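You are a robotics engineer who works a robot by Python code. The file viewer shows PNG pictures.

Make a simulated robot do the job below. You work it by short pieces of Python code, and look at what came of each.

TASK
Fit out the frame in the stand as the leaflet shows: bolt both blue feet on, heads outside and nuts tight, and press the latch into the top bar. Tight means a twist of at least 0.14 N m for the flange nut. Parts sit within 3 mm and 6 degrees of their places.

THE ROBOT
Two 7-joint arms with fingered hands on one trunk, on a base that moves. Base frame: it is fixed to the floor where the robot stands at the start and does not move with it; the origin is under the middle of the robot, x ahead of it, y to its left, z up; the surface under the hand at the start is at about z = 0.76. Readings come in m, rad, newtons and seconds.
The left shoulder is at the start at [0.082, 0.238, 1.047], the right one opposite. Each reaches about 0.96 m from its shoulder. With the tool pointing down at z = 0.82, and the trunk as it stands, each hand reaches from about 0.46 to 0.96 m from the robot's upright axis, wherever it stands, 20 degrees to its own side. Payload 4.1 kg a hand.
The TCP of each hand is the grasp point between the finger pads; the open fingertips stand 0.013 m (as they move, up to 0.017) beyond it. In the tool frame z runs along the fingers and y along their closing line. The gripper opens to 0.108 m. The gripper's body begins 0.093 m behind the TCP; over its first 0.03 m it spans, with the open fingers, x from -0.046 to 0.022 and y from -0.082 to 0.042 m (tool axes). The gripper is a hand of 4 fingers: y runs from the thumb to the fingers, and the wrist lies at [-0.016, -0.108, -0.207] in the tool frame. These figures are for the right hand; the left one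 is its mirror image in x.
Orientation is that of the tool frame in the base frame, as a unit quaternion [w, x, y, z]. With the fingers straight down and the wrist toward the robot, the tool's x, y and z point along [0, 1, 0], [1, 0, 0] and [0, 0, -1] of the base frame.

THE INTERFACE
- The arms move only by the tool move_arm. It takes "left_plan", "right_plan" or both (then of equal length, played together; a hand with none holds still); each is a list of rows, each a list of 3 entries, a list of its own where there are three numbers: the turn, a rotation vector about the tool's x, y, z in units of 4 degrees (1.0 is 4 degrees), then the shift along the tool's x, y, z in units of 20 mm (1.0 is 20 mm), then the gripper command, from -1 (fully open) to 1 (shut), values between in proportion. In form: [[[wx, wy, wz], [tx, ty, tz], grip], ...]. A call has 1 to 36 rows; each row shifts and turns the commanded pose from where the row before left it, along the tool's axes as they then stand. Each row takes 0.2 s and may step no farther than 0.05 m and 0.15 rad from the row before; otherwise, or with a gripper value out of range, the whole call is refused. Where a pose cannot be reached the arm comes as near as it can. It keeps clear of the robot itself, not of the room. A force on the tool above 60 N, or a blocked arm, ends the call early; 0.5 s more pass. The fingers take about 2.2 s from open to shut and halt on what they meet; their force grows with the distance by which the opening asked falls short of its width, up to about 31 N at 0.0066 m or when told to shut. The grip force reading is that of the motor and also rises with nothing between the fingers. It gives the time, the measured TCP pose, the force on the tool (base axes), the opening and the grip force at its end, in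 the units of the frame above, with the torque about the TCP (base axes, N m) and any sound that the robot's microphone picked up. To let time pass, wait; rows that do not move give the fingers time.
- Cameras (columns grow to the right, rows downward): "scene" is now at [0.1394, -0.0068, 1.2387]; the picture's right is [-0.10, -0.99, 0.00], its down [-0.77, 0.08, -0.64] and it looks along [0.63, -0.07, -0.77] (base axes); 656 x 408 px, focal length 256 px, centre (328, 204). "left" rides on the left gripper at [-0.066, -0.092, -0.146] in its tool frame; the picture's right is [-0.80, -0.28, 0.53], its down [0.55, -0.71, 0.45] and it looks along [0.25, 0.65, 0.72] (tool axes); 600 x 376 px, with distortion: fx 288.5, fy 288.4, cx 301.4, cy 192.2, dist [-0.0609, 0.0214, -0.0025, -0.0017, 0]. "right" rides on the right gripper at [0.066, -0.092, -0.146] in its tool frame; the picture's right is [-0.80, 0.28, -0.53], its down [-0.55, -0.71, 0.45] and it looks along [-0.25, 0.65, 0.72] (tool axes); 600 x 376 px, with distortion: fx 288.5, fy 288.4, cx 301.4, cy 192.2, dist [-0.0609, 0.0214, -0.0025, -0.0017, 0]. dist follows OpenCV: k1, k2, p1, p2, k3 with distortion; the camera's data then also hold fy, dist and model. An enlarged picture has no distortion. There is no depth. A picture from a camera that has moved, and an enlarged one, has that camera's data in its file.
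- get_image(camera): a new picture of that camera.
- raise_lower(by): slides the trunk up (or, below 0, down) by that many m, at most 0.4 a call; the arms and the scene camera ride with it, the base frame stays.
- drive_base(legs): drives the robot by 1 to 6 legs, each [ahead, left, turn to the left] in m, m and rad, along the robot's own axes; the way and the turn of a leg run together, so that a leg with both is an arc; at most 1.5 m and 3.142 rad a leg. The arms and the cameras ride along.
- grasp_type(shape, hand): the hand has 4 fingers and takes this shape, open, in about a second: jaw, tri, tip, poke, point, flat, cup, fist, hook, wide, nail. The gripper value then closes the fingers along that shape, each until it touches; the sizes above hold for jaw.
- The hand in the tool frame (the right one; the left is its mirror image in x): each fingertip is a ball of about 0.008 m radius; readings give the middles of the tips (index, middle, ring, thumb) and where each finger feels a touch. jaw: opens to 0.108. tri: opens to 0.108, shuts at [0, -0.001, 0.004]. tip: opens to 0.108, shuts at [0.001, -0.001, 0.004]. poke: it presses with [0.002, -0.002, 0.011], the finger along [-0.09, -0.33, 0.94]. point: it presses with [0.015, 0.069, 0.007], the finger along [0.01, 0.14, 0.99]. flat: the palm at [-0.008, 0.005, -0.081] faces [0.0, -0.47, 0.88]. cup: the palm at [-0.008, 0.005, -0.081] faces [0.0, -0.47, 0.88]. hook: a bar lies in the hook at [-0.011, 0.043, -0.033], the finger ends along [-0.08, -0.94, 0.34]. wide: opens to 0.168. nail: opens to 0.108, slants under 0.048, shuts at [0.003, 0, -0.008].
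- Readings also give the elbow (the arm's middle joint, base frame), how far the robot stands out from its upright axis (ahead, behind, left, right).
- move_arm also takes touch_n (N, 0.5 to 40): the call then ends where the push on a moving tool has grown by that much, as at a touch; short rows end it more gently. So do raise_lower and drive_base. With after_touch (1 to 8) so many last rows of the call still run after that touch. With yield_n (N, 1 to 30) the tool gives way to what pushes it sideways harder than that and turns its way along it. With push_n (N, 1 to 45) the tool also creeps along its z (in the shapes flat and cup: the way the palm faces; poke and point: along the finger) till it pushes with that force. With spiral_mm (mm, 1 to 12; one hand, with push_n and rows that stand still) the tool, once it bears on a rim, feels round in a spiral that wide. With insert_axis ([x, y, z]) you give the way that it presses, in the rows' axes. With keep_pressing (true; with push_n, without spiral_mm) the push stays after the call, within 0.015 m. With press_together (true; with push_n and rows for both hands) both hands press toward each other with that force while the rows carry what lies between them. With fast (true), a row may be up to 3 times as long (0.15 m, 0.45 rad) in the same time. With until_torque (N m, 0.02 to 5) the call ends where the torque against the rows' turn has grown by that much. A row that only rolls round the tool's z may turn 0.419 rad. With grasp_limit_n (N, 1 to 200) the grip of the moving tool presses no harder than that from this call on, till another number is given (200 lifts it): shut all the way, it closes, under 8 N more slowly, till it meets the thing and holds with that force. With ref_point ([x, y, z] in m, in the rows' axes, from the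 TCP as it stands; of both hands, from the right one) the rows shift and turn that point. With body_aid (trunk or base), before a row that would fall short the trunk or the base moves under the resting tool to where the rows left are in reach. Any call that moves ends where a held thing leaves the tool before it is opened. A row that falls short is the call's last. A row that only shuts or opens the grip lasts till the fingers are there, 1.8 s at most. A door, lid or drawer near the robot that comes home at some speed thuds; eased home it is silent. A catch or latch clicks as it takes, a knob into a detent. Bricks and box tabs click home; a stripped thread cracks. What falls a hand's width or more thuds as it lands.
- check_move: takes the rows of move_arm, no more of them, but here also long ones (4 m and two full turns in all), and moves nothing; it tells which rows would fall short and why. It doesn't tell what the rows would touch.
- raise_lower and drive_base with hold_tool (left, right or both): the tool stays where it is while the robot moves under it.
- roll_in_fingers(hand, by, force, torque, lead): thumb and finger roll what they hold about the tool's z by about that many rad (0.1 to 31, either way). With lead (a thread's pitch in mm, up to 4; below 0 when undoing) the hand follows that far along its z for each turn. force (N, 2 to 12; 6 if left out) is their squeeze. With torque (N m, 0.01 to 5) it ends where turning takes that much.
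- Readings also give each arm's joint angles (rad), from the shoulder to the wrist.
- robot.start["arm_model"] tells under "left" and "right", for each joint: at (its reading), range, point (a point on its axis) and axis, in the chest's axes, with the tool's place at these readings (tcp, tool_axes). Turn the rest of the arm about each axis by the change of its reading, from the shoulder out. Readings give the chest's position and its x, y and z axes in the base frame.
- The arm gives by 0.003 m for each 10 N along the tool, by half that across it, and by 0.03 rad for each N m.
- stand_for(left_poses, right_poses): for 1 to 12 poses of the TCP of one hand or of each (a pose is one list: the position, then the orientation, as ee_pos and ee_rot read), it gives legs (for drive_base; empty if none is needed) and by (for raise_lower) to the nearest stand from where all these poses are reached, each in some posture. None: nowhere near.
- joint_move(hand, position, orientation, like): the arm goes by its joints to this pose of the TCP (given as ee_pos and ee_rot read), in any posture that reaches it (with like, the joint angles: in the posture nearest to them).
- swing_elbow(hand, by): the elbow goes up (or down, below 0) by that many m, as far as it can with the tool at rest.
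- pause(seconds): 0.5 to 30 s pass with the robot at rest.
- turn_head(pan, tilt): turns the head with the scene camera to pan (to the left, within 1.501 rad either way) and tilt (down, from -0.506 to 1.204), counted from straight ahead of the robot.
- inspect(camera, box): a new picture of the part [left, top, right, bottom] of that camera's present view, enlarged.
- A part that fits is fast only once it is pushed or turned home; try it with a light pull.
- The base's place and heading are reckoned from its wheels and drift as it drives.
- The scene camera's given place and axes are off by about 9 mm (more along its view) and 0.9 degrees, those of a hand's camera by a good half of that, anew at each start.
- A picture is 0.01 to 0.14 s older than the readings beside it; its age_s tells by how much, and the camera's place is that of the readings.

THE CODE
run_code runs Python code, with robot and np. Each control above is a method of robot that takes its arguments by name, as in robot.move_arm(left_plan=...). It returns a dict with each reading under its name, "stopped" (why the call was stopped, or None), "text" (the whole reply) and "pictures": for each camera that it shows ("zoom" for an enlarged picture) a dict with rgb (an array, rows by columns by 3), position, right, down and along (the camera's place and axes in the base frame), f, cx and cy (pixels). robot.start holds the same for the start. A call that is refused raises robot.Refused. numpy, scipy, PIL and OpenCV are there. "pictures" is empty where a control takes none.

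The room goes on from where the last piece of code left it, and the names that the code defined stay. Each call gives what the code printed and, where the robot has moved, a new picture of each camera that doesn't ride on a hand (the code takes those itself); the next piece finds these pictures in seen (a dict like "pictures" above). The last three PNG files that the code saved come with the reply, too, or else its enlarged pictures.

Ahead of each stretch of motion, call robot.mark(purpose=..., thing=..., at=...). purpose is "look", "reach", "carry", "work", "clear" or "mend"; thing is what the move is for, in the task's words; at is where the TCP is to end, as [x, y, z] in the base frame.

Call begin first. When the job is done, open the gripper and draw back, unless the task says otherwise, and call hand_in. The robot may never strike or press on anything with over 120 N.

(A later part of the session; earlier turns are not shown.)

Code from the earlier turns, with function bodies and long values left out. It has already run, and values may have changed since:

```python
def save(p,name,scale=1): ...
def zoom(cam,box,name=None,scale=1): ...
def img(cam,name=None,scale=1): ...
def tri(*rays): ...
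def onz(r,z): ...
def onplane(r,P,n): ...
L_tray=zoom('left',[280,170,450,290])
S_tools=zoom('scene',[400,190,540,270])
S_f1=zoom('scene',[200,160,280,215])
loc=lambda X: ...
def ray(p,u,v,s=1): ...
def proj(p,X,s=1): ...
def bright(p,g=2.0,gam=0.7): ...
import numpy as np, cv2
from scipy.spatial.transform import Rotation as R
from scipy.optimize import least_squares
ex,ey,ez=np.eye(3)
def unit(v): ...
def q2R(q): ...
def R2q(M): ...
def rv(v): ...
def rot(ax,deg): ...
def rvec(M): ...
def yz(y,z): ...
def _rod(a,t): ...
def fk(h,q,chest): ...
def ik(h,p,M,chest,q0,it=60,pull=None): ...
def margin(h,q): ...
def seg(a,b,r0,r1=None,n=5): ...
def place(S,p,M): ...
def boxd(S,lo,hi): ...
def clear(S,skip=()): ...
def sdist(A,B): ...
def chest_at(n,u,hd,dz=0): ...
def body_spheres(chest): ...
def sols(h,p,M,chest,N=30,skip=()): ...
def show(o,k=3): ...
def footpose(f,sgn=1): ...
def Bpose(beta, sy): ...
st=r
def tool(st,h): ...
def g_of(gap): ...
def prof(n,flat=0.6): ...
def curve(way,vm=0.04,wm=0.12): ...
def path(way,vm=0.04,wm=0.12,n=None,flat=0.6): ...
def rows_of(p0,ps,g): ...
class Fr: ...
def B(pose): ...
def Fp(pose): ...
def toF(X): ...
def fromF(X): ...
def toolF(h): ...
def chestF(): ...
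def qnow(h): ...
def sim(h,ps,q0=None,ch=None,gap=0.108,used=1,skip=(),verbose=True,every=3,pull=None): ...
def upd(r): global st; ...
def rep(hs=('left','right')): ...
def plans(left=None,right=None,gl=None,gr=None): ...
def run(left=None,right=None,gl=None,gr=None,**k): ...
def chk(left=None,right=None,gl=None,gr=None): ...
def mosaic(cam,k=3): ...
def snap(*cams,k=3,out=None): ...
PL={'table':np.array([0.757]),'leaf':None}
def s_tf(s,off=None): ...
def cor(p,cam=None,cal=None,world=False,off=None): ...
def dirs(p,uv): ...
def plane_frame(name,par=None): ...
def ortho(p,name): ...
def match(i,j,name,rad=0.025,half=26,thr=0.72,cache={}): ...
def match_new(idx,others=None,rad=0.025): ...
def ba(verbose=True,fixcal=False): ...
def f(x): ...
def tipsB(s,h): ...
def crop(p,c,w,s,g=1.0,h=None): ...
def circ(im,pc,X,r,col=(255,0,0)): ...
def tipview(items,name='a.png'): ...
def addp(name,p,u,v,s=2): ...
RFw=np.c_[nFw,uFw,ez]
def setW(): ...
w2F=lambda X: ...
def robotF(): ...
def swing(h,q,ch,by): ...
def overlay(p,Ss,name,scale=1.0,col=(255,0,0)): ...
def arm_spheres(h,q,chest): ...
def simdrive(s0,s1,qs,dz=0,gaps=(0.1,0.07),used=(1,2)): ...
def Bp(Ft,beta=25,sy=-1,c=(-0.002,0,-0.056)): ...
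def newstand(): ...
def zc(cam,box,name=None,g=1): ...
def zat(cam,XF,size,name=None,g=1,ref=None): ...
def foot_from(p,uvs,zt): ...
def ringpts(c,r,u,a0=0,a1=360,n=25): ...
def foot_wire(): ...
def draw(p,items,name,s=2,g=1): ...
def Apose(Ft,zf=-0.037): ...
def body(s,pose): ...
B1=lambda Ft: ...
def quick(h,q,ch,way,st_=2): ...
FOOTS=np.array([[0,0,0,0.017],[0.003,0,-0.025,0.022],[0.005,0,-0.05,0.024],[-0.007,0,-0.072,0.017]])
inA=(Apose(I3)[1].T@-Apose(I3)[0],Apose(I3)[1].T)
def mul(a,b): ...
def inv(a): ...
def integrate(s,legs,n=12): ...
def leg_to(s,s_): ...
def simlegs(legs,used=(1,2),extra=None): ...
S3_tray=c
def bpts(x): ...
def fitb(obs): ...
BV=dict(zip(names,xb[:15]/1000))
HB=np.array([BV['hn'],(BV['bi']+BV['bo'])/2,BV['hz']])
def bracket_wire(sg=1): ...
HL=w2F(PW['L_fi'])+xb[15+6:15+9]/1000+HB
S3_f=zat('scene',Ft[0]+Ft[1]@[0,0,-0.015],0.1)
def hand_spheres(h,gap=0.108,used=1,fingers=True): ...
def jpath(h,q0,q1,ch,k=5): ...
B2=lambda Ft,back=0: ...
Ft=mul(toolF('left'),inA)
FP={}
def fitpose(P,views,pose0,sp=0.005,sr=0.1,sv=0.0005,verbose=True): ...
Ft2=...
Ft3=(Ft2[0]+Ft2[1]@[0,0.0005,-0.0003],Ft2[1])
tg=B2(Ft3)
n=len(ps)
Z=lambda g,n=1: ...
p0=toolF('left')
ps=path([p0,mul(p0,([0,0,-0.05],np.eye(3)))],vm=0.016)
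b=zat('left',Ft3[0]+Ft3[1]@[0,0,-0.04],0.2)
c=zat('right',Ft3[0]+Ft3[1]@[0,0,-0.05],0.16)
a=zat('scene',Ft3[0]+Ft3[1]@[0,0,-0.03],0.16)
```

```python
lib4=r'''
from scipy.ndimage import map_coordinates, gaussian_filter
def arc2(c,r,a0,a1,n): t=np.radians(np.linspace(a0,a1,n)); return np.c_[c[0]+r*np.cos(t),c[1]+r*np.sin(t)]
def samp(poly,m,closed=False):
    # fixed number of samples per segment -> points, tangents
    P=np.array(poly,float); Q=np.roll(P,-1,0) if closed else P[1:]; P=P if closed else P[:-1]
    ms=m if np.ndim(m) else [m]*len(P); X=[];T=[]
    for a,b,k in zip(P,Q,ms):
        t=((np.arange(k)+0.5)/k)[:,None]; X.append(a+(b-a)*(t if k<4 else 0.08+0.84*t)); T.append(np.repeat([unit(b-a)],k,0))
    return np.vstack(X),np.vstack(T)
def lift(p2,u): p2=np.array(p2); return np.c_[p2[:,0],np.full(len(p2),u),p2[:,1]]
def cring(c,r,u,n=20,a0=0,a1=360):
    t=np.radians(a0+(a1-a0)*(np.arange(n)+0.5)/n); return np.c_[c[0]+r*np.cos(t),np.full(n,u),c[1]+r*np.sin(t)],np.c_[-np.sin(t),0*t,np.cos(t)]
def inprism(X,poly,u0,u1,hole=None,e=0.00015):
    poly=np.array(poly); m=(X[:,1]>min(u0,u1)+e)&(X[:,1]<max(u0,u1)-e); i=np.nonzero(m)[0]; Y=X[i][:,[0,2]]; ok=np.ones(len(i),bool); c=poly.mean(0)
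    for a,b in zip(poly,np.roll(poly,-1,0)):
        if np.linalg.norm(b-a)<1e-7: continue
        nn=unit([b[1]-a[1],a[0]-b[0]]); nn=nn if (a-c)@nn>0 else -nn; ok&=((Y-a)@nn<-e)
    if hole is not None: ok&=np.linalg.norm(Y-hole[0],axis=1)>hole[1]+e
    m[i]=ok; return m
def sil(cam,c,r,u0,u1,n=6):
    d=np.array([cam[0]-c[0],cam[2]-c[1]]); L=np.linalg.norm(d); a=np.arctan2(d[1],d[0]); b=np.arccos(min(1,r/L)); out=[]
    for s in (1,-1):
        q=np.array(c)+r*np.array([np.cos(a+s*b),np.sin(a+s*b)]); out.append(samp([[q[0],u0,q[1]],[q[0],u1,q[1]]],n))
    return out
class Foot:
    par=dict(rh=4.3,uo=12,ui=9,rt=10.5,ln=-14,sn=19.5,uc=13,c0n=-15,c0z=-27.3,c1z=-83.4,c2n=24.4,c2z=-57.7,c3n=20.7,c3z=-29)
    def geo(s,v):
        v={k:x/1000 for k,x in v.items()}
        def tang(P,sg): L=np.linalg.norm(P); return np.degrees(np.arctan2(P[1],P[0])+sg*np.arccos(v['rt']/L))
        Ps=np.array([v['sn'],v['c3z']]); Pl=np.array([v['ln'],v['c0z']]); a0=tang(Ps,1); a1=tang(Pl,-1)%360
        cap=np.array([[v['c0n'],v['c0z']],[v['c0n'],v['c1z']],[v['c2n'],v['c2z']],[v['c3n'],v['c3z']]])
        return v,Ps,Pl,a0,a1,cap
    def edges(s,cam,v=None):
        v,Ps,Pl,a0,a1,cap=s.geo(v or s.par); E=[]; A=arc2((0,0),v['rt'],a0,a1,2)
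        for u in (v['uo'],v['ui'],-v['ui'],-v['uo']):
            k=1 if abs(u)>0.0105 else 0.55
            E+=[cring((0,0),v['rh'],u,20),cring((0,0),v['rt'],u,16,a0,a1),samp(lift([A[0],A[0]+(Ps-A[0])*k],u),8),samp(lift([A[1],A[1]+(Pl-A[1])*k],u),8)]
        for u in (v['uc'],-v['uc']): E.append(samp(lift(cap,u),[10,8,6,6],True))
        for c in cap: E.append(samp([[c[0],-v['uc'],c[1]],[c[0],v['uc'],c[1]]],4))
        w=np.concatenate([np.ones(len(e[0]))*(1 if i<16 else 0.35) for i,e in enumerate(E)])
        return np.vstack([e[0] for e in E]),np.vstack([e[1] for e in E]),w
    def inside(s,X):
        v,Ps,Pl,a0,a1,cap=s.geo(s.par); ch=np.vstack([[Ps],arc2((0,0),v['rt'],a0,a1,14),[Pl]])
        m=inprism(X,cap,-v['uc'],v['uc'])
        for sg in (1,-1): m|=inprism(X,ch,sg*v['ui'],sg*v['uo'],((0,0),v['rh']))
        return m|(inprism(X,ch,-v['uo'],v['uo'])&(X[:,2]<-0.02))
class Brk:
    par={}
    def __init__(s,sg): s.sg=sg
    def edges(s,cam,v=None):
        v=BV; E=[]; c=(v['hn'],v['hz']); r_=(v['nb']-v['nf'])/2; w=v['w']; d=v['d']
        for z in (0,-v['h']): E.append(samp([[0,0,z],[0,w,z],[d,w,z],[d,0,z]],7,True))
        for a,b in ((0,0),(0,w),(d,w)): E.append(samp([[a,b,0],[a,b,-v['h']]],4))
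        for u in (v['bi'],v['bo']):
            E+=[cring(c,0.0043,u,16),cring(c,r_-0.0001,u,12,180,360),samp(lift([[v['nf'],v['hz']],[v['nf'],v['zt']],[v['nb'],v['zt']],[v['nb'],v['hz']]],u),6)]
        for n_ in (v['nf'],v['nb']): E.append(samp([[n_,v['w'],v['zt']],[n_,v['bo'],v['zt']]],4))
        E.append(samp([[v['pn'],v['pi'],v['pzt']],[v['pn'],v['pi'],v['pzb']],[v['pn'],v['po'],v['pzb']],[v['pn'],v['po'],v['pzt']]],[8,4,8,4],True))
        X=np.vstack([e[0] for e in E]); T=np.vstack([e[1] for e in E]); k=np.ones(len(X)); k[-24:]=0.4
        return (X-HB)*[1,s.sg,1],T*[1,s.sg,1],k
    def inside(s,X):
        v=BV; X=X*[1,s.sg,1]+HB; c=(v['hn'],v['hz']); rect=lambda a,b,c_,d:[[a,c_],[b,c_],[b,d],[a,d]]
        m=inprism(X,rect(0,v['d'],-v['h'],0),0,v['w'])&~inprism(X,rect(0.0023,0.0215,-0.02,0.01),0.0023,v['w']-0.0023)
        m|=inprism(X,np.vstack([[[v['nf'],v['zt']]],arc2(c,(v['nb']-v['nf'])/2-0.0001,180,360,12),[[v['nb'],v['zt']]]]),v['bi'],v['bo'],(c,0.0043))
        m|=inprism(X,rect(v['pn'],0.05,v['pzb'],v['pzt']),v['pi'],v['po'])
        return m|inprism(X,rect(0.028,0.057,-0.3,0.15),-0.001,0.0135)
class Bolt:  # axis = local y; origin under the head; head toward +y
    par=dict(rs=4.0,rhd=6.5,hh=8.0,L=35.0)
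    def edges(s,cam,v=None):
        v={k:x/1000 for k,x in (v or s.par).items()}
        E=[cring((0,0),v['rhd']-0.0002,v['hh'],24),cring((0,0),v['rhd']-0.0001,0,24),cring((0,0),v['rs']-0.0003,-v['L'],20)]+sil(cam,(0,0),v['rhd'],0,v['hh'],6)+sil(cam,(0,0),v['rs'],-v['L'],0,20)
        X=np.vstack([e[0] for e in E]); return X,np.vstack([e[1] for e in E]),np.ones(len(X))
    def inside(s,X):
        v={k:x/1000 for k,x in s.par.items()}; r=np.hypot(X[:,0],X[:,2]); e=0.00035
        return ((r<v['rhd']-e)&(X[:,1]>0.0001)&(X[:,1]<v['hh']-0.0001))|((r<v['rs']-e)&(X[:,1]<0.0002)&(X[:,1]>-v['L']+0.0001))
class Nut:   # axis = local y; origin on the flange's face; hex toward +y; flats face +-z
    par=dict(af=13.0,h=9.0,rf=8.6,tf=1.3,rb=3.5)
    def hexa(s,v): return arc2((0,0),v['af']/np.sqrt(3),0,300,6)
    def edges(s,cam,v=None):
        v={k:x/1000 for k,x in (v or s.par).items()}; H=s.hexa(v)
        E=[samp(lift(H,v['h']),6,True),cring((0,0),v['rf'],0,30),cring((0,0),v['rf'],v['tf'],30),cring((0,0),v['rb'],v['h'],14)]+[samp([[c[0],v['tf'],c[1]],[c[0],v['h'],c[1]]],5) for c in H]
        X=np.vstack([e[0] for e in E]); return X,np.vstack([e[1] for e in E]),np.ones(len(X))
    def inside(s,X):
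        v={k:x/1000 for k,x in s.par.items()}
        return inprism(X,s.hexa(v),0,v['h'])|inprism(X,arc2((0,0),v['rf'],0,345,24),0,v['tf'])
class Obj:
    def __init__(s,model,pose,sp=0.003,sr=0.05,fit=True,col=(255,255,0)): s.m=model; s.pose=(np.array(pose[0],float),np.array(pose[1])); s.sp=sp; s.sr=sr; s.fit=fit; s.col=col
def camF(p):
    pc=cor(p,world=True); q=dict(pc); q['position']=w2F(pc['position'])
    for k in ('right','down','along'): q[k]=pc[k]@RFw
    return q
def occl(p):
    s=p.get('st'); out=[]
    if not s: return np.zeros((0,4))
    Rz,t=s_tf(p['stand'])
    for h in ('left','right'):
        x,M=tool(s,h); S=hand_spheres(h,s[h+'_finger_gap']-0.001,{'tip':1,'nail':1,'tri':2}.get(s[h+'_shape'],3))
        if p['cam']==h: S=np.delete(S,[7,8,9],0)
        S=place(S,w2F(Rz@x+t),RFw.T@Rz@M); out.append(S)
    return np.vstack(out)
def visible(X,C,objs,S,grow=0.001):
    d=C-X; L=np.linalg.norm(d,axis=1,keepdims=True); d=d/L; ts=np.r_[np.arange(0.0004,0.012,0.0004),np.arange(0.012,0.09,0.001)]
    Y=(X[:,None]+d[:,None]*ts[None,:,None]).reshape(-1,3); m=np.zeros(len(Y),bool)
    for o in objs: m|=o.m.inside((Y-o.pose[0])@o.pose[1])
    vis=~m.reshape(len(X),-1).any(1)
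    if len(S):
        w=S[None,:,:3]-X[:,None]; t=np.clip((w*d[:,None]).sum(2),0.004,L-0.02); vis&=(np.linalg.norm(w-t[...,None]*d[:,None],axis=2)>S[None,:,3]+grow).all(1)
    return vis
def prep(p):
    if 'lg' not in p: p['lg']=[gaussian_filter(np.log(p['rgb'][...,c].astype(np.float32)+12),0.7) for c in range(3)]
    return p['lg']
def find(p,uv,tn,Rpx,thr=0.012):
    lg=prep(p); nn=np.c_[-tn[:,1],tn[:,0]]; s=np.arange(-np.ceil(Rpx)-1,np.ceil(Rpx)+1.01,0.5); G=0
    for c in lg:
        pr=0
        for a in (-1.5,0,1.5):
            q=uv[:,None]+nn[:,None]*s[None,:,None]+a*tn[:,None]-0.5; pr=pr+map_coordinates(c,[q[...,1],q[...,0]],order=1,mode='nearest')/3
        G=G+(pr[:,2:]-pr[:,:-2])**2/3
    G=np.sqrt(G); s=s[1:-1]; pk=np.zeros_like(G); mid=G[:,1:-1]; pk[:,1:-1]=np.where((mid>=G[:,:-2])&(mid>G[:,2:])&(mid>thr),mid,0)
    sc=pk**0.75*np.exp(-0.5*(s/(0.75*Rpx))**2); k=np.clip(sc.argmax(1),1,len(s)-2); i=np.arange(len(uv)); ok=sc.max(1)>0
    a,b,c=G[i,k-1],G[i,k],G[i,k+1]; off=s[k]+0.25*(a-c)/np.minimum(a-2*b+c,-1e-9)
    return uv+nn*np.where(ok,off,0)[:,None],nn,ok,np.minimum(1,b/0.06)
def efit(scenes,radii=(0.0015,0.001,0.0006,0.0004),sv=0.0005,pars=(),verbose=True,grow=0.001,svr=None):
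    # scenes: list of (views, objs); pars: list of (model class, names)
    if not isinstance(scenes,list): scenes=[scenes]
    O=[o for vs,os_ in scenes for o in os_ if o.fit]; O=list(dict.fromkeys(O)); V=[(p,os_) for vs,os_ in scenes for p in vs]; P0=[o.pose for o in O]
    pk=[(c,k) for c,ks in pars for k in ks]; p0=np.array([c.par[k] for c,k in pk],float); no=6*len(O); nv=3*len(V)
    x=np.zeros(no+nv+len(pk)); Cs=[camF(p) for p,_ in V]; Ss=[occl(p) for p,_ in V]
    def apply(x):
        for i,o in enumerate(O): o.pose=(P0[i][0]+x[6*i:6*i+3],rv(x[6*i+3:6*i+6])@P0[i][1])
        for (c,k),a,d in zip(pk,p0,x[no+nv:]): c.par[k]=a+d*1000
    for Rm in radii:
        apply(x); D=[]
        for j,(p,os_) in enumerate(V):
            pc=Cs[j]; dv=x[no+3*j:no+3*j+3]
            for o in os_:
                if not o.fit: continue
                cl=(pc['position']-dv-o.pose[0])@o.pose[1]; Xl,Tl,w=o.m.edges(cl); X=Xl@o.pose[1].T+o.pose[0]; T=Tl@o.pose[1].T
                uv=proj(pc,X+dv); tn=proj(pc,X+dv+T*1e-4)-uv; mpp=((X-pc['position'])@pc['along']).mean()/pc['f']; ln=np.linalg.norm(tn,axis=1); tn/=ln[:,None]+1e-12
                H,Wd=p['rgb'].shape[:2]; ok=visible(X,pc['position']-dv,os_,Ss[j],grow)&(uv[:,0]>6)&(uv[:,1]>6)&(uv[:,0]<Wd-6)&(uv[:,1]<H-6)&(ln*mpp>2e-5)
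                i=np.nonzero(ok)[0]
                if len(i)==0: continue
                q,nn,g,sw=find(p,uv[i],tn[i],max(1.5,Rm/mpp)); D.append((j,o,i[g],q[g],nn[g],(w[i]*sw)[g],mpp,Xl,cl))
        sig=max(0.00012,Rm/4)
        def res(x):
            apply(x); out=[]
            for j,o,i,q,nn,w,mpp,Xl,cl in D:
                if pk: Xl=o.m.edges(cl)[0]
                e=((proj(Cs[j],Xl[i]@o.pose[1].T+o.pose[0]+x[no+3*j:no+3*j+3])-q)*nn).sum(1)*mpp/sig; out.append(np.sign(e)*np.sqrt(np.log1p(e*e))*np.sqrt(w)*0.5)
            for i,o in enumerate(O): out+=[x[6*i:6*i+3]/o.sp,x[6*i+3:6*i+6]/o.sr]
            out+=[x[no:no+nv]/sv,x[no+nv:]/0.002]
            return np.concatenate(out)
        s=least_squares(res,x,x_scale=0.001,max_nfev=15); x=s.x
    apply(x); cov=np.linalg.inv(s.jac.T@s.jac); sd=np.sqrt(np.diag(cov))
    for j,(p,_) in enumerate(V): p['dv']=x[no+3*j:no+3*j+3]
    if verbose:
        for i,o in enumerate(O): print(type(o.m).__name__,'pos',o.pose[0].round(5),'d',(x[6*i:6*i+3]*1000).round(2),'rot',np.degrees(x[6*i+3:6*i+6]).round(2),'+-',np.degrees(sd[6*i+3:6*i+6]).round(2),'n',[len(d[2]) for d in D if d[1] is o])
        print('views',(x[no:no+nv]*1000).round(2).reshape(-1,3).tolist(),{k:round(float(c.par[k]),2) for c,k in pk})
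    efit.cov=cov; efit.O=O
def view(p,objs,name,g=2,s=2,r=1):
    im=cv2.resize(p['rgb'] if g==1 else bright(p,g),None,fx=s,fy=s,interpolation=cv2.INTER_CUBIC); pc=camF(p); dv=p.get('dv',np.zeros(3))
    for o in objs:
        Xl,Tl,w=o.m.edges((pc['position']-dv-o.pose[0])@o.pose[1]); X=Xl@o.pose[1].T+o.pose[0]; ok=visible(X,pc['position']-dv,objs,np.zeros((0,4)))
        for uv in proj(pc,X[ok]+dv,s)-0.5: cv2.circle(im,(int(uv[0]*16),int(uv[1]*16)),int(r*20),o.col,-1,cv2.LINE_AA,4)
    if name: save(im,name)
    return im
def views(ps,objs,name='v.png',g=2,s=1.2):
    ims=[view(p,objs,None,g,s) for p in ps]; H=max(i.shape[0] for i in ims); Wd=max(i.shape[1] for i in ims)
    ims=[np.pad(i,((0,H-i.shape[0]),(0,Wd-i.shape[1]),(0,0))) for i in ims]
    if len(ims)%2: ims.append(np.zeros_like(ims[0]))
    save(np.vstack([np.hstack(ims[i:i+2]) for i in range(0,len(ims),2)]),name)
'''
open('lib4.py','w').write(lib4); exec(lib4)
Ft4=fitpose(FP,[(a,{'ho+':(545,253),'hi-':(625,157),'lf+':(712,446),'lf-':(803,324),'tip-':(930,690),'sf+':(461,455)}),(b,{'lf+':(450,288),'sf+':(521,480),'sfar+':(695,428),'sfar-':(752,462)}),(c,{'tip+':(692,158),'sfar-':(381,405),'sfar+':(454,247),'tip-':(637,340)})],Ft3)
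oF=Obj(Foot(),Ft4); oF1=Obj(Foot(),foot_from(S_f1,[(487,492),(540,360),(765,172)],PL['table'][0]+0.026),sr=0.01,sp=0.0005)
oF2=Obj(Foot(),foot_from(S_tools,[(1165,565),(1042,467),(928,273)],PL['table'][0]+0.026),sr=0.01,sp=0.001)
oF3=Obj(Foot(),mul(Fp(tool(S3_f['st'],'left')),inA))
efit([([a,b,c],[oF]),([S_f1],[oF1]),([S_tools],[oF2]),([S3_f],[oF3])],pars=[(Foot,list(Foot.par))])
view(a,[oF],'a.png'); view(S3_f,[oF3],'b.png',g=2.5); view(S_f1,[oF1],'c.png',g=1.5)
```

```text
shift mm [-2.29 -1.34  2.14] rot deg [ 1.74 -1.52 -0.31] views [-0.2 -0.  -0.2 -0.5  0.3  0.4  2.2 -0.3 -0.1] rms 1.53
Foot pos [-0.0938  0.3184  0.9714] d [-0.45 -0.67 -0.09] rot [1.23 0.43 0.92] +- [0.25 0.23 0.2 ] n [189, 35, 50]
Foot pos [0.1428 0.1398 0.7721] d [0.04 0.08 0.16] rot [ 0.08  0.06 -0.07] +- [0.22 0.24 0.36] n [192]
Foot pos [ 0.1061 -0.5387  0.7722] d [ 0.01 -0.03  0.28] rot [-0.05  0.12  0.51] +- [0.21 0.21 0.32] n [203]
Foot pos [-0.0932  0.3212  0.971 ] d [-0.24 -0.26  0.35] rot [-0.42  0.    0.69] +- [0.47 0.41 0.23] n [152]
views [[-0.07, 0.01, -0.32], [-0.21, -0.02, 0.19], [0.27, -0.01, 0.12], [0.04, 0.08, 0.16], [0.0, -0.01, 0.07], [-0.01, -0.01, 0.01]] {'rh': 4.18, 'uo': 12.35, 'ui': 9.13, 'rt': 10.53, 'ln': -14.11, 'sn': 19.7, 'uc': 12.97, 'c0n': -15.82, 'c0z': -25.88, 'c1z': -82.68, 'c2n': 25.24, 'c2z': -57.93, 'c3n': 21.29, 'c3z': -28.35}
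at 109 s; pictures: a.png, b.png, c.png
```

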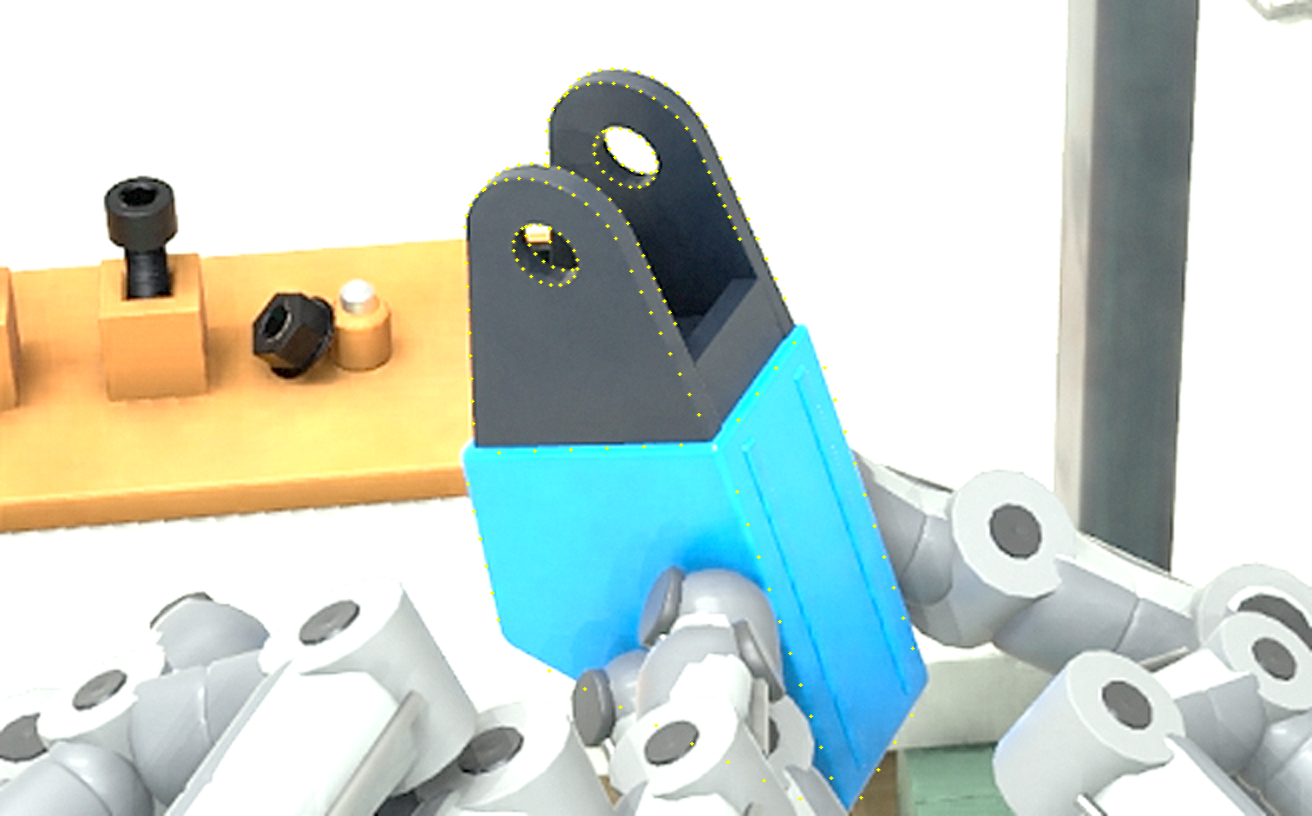

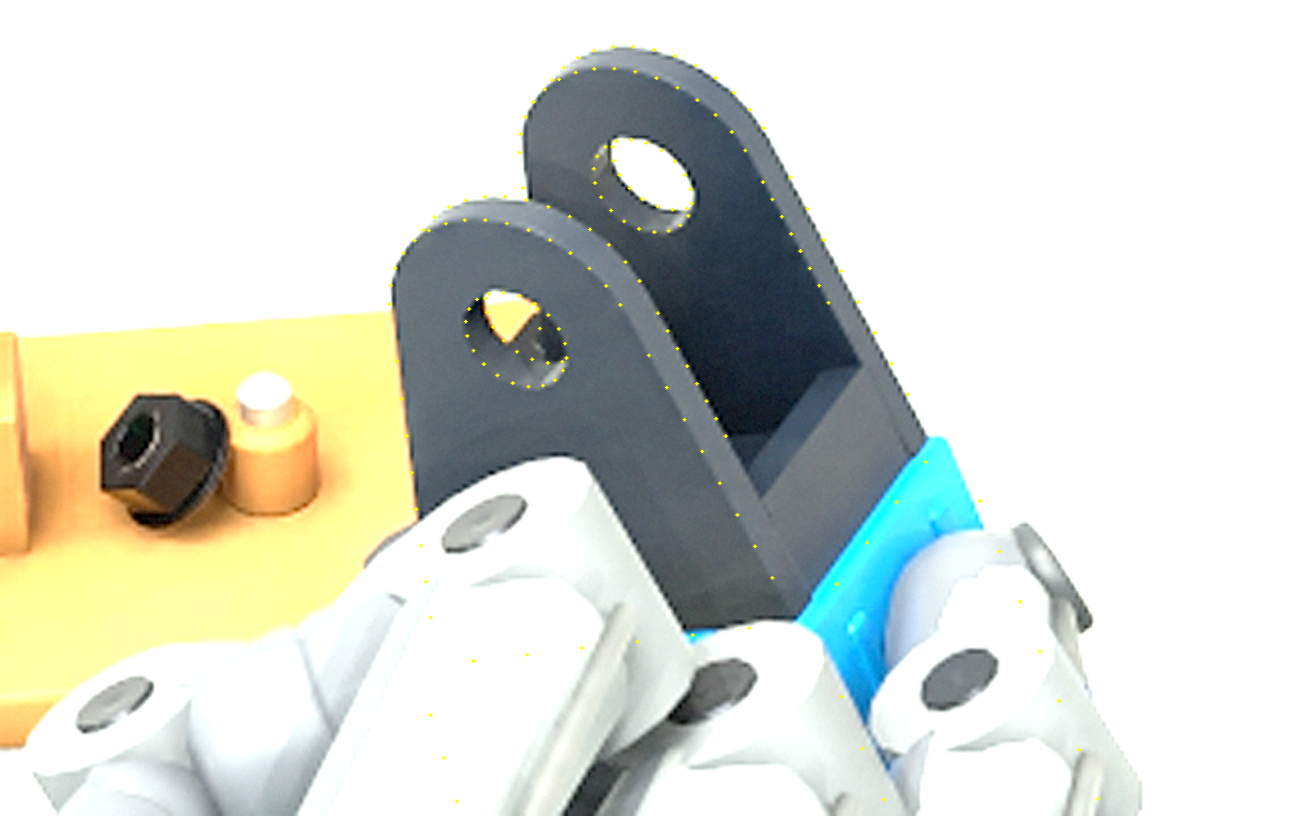

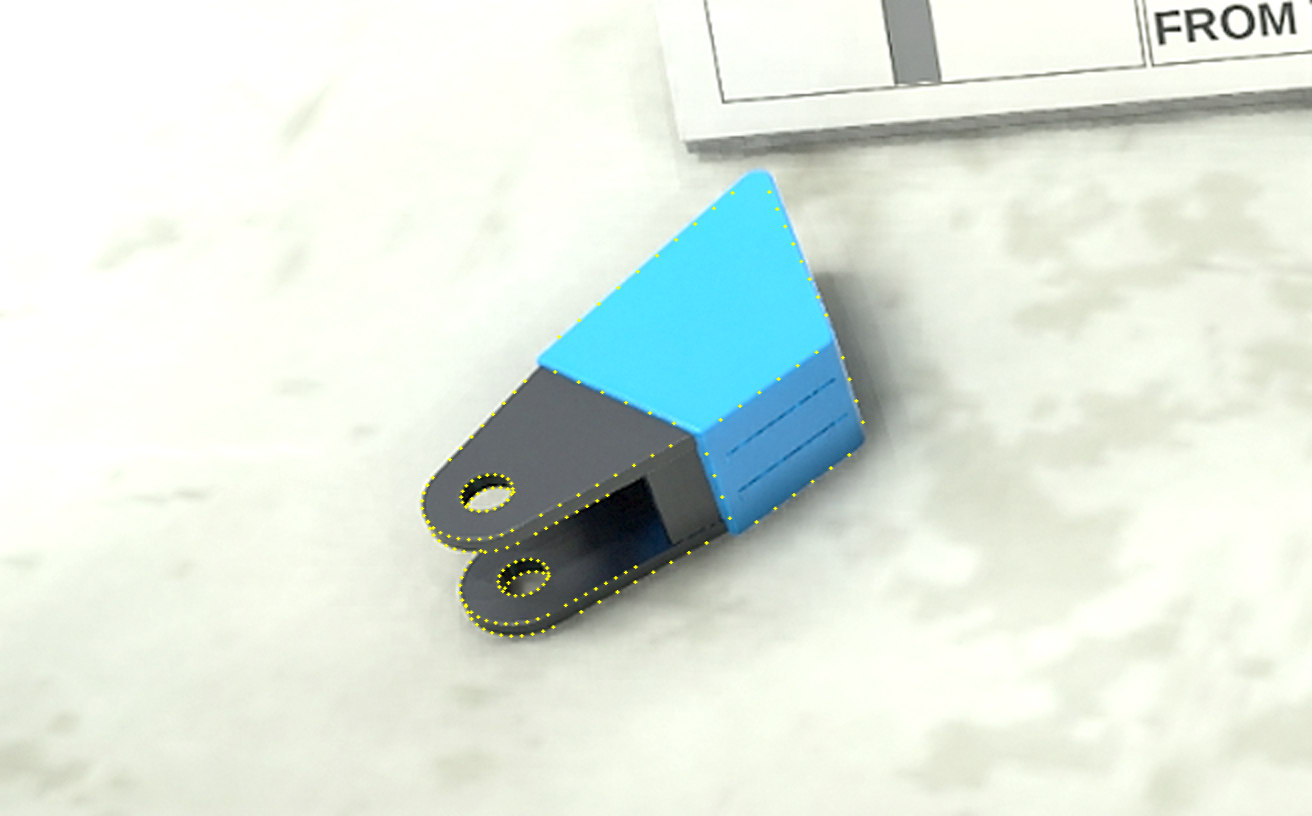

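```python
inB=mul(inv(toolF('right')),oF.pose); print(inB)
Yup=np.c_[ex,ez,-ey]
def tri2(*obs): return w2F(tri(*[ray(cor(p,world=True),u,v,2) for p,u,v in obs])[0])
h1=tri2((S3_tray,611,288),(L_tray,380,365)); h2=tri2((S3_tray,846,269),(L_tray,505,327)); print(h1,h2)
oB1=Obj(Bolt(),(h1-[0,0,0.008],Yup),sr=0.02); oB2=Obj(Bolt(),(h2-[0,0,0.008],Yup),sr=0.02)
class Box:
    par={}
    def __init__(s,lo,hi): s.lo=np.array(lo); s.hi=np.array(hi)
    def inside(s,X): return ((X>s.lo)&(X<s.hi)).all(1)
    def edges(s,cam,v=None): return np.zeros((1,3)),np.array([[1.,0,0]]),np.ones(1)
blocks=[Obj(Box([-0.01,-0.01,-0.05],[0.01,0.01,-0.02]),(h,np.eye(3)),fit=False) for h in (h1,h2)]
efit([([S3_tray,L_tray],[oB1,oB2]+blocks)],pars=[(Bolt,['rs','rhd','hh'])])
views([S3_tray,L_tray],[oB1,oB2]+blocks,g=1.5,s=1.1)
bp=oB1.pose[0]+oB1.pose[1]@[0,0.004,0]; print(bp,oB1.pose[1][:,1])
Mb=yz(ex,-ez)
p0=toolF('left'); pre=(bp+[0,0,0.035],Mb)
wayL=[p0,([-0.08,0.43,0.92],rot(ez,-70)@rot(ex,0)@rot(ey,0)@rot(ex,0)@(R.from_matrix(p0[1])*R.from_rotvec(0.35*rvec(p0[1].T@Mb))).as_matrix()),pre]
wayL[1]=([-0.08,0.43,0.92],p0[1]@rv(0.35*rvec(p0[1].T@Mb)))
psL=path(wayL,vm=0.04,wm=0.13); n=len(psL)
tgR=mul((HL+[-0.035,0,-0.002],np.eye(3)),inv(inB))
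psR=[toolF('right')]*5+path([toolF('right'),tgR],n=n-5)
qL=sim('left',psL,gap=0.035,every=3); qR=sim('right',psR,gap=0.022,used=2,every=6)
print([round(sdist(place(hand_spheres('left',0.04,1),*l),np.vstack([place(hand_spheres('right',0.022,2),*r_),place(FOOTS,*mul(r_,inB))])),3) for l,r_ in zip(psL,psR)])
```

```text
(array([-0.0408,  0.0017,  0.0469]), array([[ 0.7043, -0.0165, -0.7097],
       [ 0.0193,  0.9998, -0.004 ],
       [ 0.7096, -0.0109,  0.7045]]))
[0.1501 0.4235 0.8064] [0.1496 0.3886 0.8073]
Bolt pos [0.1504 0.424  0.799 ] d [0.29 0.52 0.61] rot [-0.05 -1.03  0.  ] +- [0.39 0.6  1.15] n [65, 57]
Bolt pos [0.1501 0.3889 0.7992] d [ 0.47  0.3  -0.09] rot [-0.05 -0.48 -0.  ] +- [0.39 0.68 1.15] n [62, 56]
views [[-0.1, -0.3, -0.23], [0.12, 0.32, 0.25]] {'rs': 3.77, 'rhd': 6.38, 'hh': 7.72}
[0.1503 0.424  0.803 ] [-0.0179  0.0008  0.9998]
0 [-0.143  0.344  0.935] [ 1.49  1.05 -1.97  2.17 -1.42 -0.89  1.5 ] e0.000 m0.34 (0.238, 'table') (0.151, 'brL') b0.26 [-0.26  0.82  1.1 ]
3 [-0.127  0.382  0.932] [ 1.46  1.13 -1.97  2.24 -1.25 -0.93  1.51] e0.000 m0.27 (0.258, 'table') (0.152, 'brL') b0.25 [-0.28  0.84  1.09]
6 [-0.096  0.425  0.924] [ 1.45  1.19 -1.96  2.31 -0.93 -0.99  1.53] e0.000 m0.20 (0.282, 'table') (0.162, 'brL') b0.26 [-0.3   0.86  1.1 ]
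9 [-0.056  0.43   0.913] [ 1.5   1.12 -1.92  2.32 -0.49 -1.09  1.55] e0.000 m0.19 (0.27, 'brL') (0.145, 'brL') b0.27 [-0.28  0.84  1.11]
12 [-0.006  0.43   0.897] [ 1.58  1.03 -1.87  2.23 -0.04 -1.11  1.62] e0.000 m0.28 (0.215, 'brL') (0.129, 'brL') b0.31 [-0.26  0.8   1.13]
15 [0.053 0.428 0.875] [ 1.65  0.93 -1.82  2.02  0.42 -1.03  1.64] e0.000 m0.50 (0.16, 'brL') (0.098, 'table') b0.32 [-0.23  0.76  1.14]
18 [0.118 0.426 0.85 ] [ 1.69  0.77 -1.81  1.67  0.91 -0.92  1.53] e0.000 m0.76 (0.139, 'brL') (0.072, 'brL') b0.30 [-0.21  0.71  1.14]
21 [0.15  0.424 0.838] [ 1.69  0.67 -1.79  1.44  1.17 -0.91  1.39] e0.000 m0.77 (0.12, 'brL') (0.067, 'brL') b0.29 [-0.2   0.67  1.13]
left rows 22 min margin 0.19 arm (0.12, 'brL') hand (0.067, 'brL') err 0.0001
0 [-0.103  0.299  0.913] [ 0.88  0.99 -1.37  1.81  0.38  1.02 -1.14] e0.000 m0.71 (0.106, 'clL') (0.034, 'clL') b0.35 [-0.33 -0.16  0.92]
6 [-0.099  0.296  0.914] [ 0.85  1.   -1.34  1.84  0.4   0.97 -1.19] e0.000 m0.68 (0.109, 'clL') (0.037, 'clL') b0.35 [-0.34 -0.16  0.92]
12 [-0.073  0.276  0.922] [ 0.56  0.93 -1.02  2.02  0.58  0.6  -1.62] e0.000 m0.50 (0.124, 'clL') (0.057, 'clL') b0.32 [-0.4  -0.16  0.85]
18 [-0.046  0.255  0.93 ] [ 0.27  0.55 -0.64  2.07  0.6   0.26 -2.06] e0.000 m0.44 (0.122, 'clL') (0.046, 'legL') b0.23 [-0.46 -0.07  0.72]
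21 [-0.039  0.25   0.932] [ 0.23  0.43 -0.57  2.06  0.56  0.2  -2.15] e0.000 m0.45 (0.119, 'clL') (0.041, 'legL') b0.20 [-0.48 -0.03  0.7 ]
right rows 22 min margin 0.44 arm (0.106, 'clL') hand (0.034, 'clL') err 0.0001
[np.float64(0.024), np.float64(0.024), np.float64(0.022), np.float64(0.025), np.float64(0.034), np.float64(0.047), np.float64(0.056), np.float64(0.061), np.float64(0.063), np.float64(0.066), np.float64(0.072), np.float64(0.077), np.float64(0.083), np.float64(0.093), np.float64(0.088), np.float64(0.077), np.float64(0.063), np.float64(0.056), np.float64(0.061), np.float64(0.071), np.float64(0.08), np.float64(0.085)]
at 109 s; pictures: v.png
```

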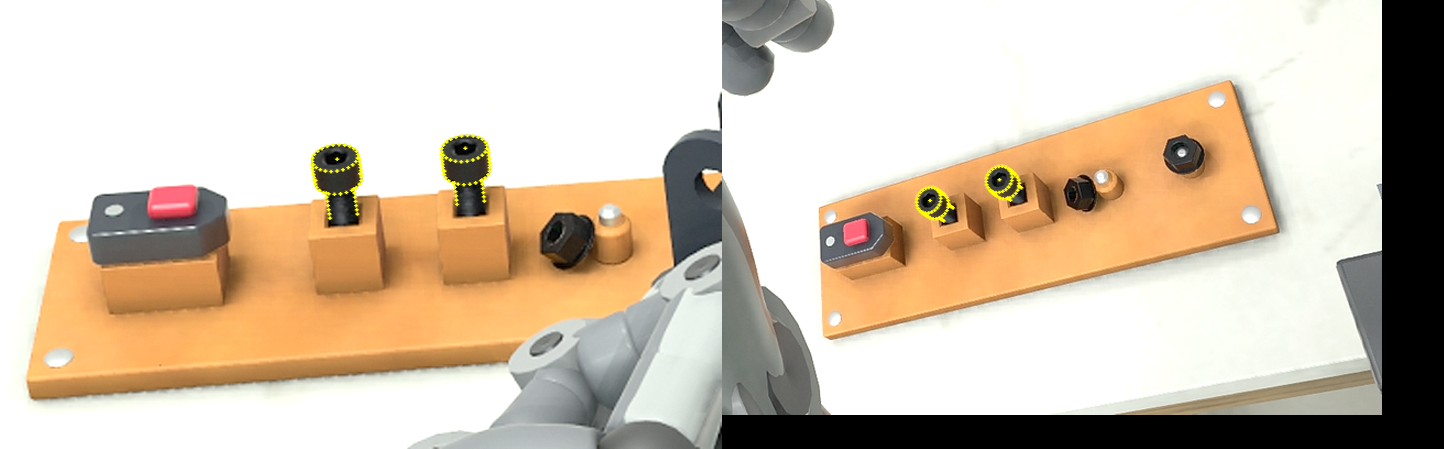

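```python
robot.mark(purpose='carry',thing='blue foot',at=B(tgR)[0].tolist())
gl=[g_of(0.05)]*6+[g_of(0.03)]*(n-6)
chk(left=psL,right=psR,gl=gl,gr=1)
run(left=psL,right=psR,gl=gl,gr=1); rep(); print(st['left_fingertips'],st['right_fingertips'])
oB1.sp=0.002
b=zat('left',bp+[0,-0.01,0],0.1); a=zat('scene',bp+[0,0,0.01],0.14)
efit([([a,b],[oB1,oB2]+blocks)],sv=0.001)
views([a,b],[oB1,oB2]+blocks,g=1.5,s=1.1)
oF.pose=mul(toolF('right'),inB); oL=Obj(Brk(1),(HL,np.eye(3)),sp=0.001,sr=0.002,col=(255,0,0))
a2=zat('scene',HL+[-0.02,0,-0.015],0.16); c2=zat('right',oF.pose[0]+[0.01,0,-0.03],0.16)
efit([([a2,c2],[oF,oL])]); view(a2,[oF,oL],'a.png'); view(c2,[oF,oL],'c.png')
```

```text
every row is in reach
left fingertips at the last pose, as now bent (base frame): [[0.703, 0.45, 0.834], [0.671, 0.47, 0.889], [0.672, 0.488, 0.898], [0.64, 0.472, 0.835]]
right fingertips at the last pose, as now bent (base frame): [[0.457, 0.363, 0.929], [0.444, 0.367, 0.943], [0.375, 0.363, 0.902], [0.438, 0.33, 0.934]]
t 113.5 stopped: None [('right_touch', [[0.0093, 0.0158, 0.0041], [-0.0091, 0.0152, 0.0038], None, [0.0001, -0.0118, 0.0019]])]
left F [0.1512 0.4262 0.8368] y [ 1.     0.003 -0.001] z [-0.001 -0.004 -1.   ] gap 0.0276 gf 0.0 force(F) [ 0.8  1.1 -1.2] tq [-0.08  0.02  0.01] q [ 1.68  0.68 -1.78  1.45  1.15 -0.92  1.4 ] elbow [-0.2   0.68  1.13]
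right F [-0.0371  0.2521  0.9331] y [ 0.019  1.    -0.   ] z [ 0.708 -0.014  0.706] gap 0.0217 gf 28.1 force(F) [-0.5  0.5 -0.9] tq [ 0.02  0.01 -0.04] q [ 0.23  0.43 -0.57  2.06  0.55  0.22 -2.15] elbow [-0.48 -0.03  0.7 ]
[[-0.0002, 0.0222, 0.004], [0.0102, -0.0035, -0.0516], [0.0273, -0.0078, -0.0596], [0.0014, -0.0225, 0.0024]] [[0.0096, 0.02, 0.0036], [-0.0096, 0.0196, 0.004], [-0.0273, -0.0045, -0.0703], [0.0007, -0.0173, 0.0018]]
Bolt pos [0.1491 0.4236 0.8001] d [-1.22 -0.39  1.07] rot [0.2  0.23 0.  ] +- [0.42 0.62 1.15] n [60, 52]
Bolt pos [0.1485 0.3885 0.8005] d [-1.53 -0.33  1.35] rot [ 0.24 -0.59  0.  ] +- [0.36 0.66 1.15] n [64, 56]
views [[-0.14, -0.03, -0.58], [-0.34, -0.11, 0.99]] {}
Foot pos [-0.0326  0.2532  0.9941] d [ 0.06 -0.54 -1.04] rot [-1.38 -0.02 -1.14] +- [0.14 0.17 0.17] n [162, 58]
Brk pos [0.0012 0.2518 0.9955] d [ 0.31 -0.06 -0.21] rot [ 0.05 -0.03 -0.03] +- [0.1  0.11 0.1 ] n [90, 85]
views [[-0.11, 0.16, -0.09], [0.19, -0.19, 0.01]] {}
at 114 s; pictures: scene, v.png, a.png, c.png
```

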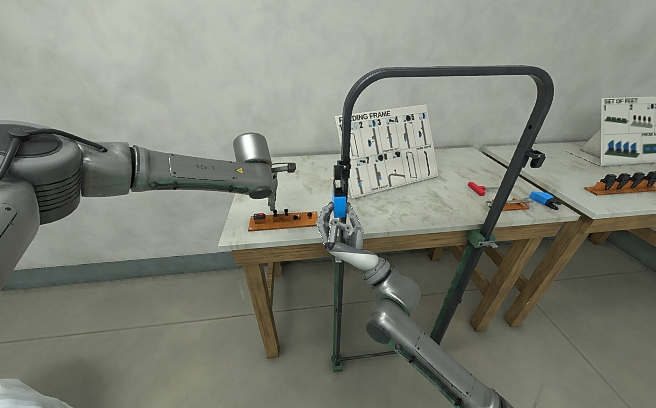

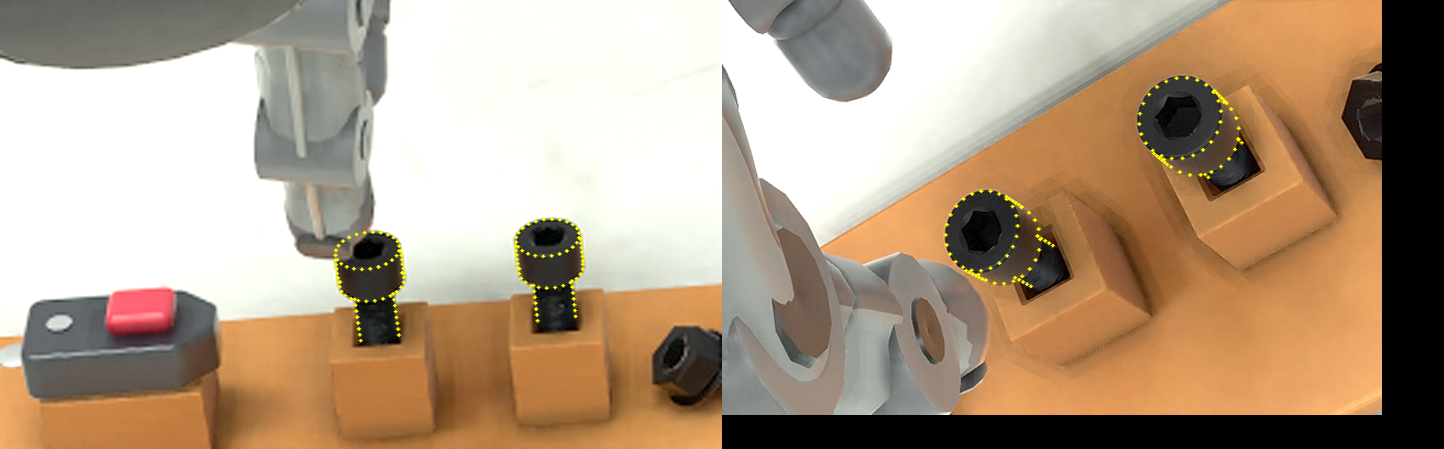

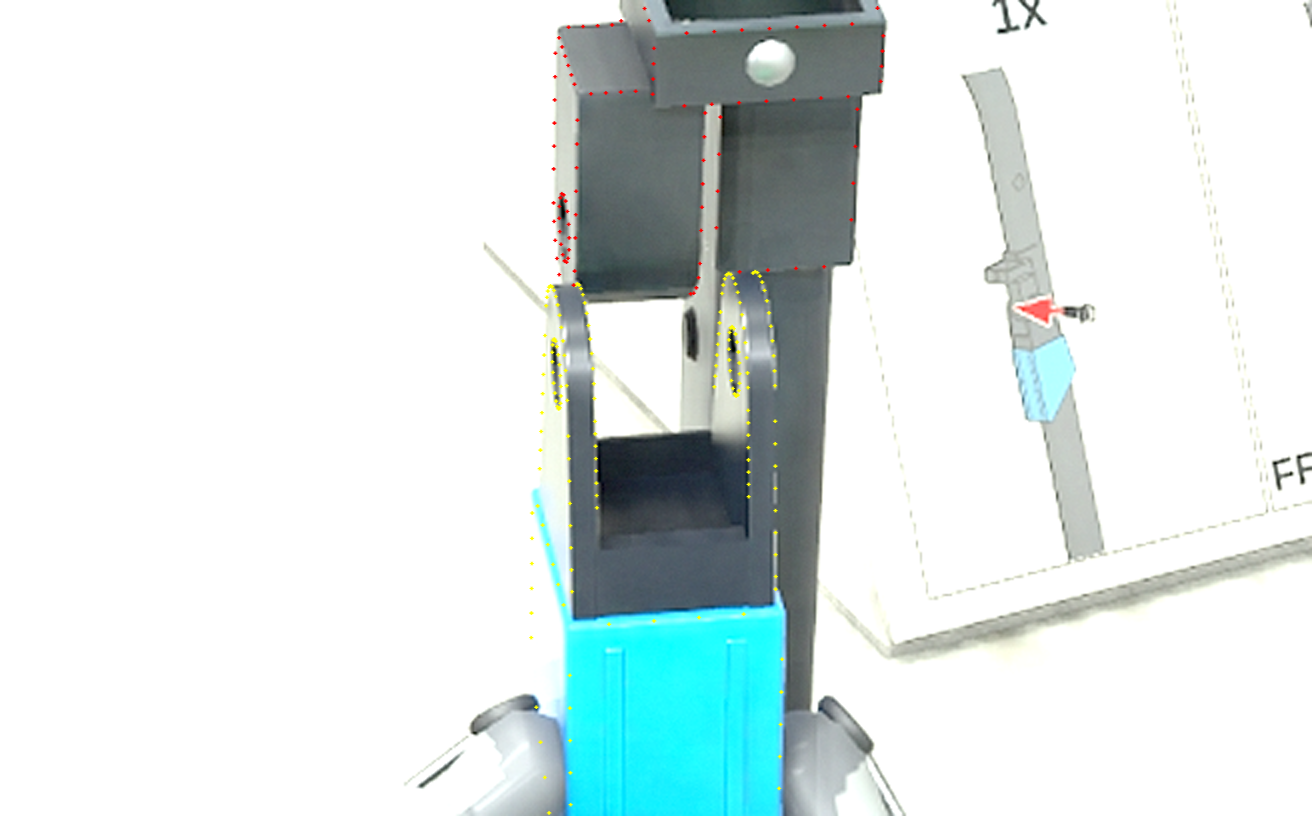

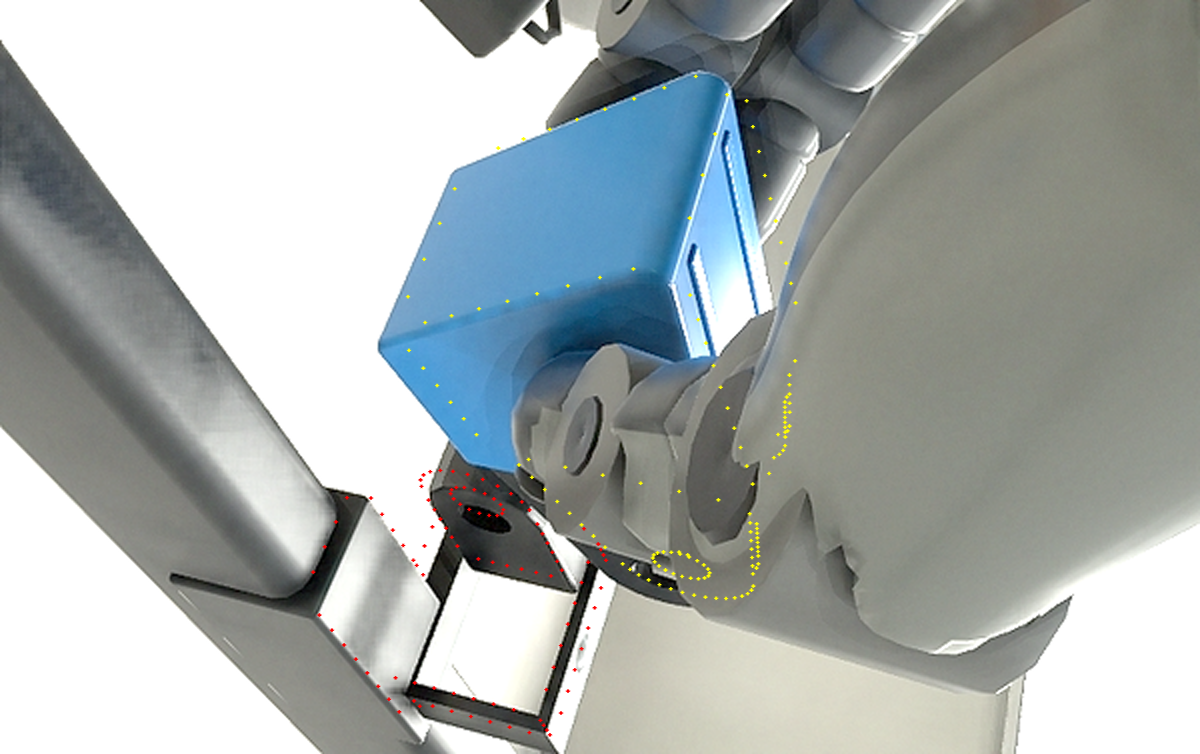

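```python
hc=oB1.pose[0]+oB1.pose[1]@[0,0.0039,0]+b['dv']
tg=(hc+[0.0005,-0.0006,0.003],yz(ex,-ez))
robot.mark(purpose='reach',thing='bolt',at=B(tg)[0].tolist())
ps=path([toolF('left'),tg],vm=0.009)
run(left=ps,gl=g_of(0.03)); rep(['left']); print(tg[0],st['left_fingertips'])
b=zat('left',hc,0.07); a=zat('scene',hc+[0,0,0.01],0.14)
efit([([a,b],[oB1,oB2]+blocks)],sv=0.001); views([a,b],[oB1,oB2]+blocks,g=1.5,s=1.1)
print('bolt in tool',mul(inv(toolF('left')),(oB1.pose[0]+oB1.pose[1]@[0,0.0039,0]+b['dv'],oB1.pose[1])))
```

```text
t 115.0 stopped: None [('right_touch', [[0.0095, 0.0145, 0.0036], [-0.0086, 0.0158, 0.0034], None, [-0.0005, -0.0132, 0.0018]])]
left F [0.1477 0.4206 0.8077] y [ 1.    -0.    -0.002] z [-0.002  0.007 -1.   ] gap 0.0276 gf 0.0 force(F) [-1.1  0.2  0. ] tq [ 0.    0.   -0.04] q [ 1.64  0.65 -1.78  1.44  1.09 -0.92  1.43] elbow [-0.19  0.67  1.11]
[0.1493 0.4229 0.808 ] [[-0.0002, 0.0222, 0.004], [0.0102, -0.0035, -0.0516], [0.0267, -0.0071, -0.0591], [0.0014, -0.0225, 0.0024]]
Bolt pos [0.1483 0.423  0.8001] d [-0.85 -0.67  0.01] rot [ 0.62 -0.02  0.01] +- [0.63 0.89 1.15] n [28]
Bolt pos [0.1481 0.3884 0.8   ] d [-0.42 -0.13 -0.54] rot [-0.09  0.03 -0.  ] +- [0.46 0.71 1.15] n [64, 27]
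views [[0.16, 0.09, 0.05], [-0.42, -0.27, -0.11]] {}
bolt in tool (array([0.002 , 0.0001, 0.0038]), array([[ 0.0006, -0.0067, -1.    ],
       [ 0.9999, -0.0166,  0.0007],
       [-0.0166, -0.9998,  0.0067]]))
at 115 s; pictures: scene, v.png
```

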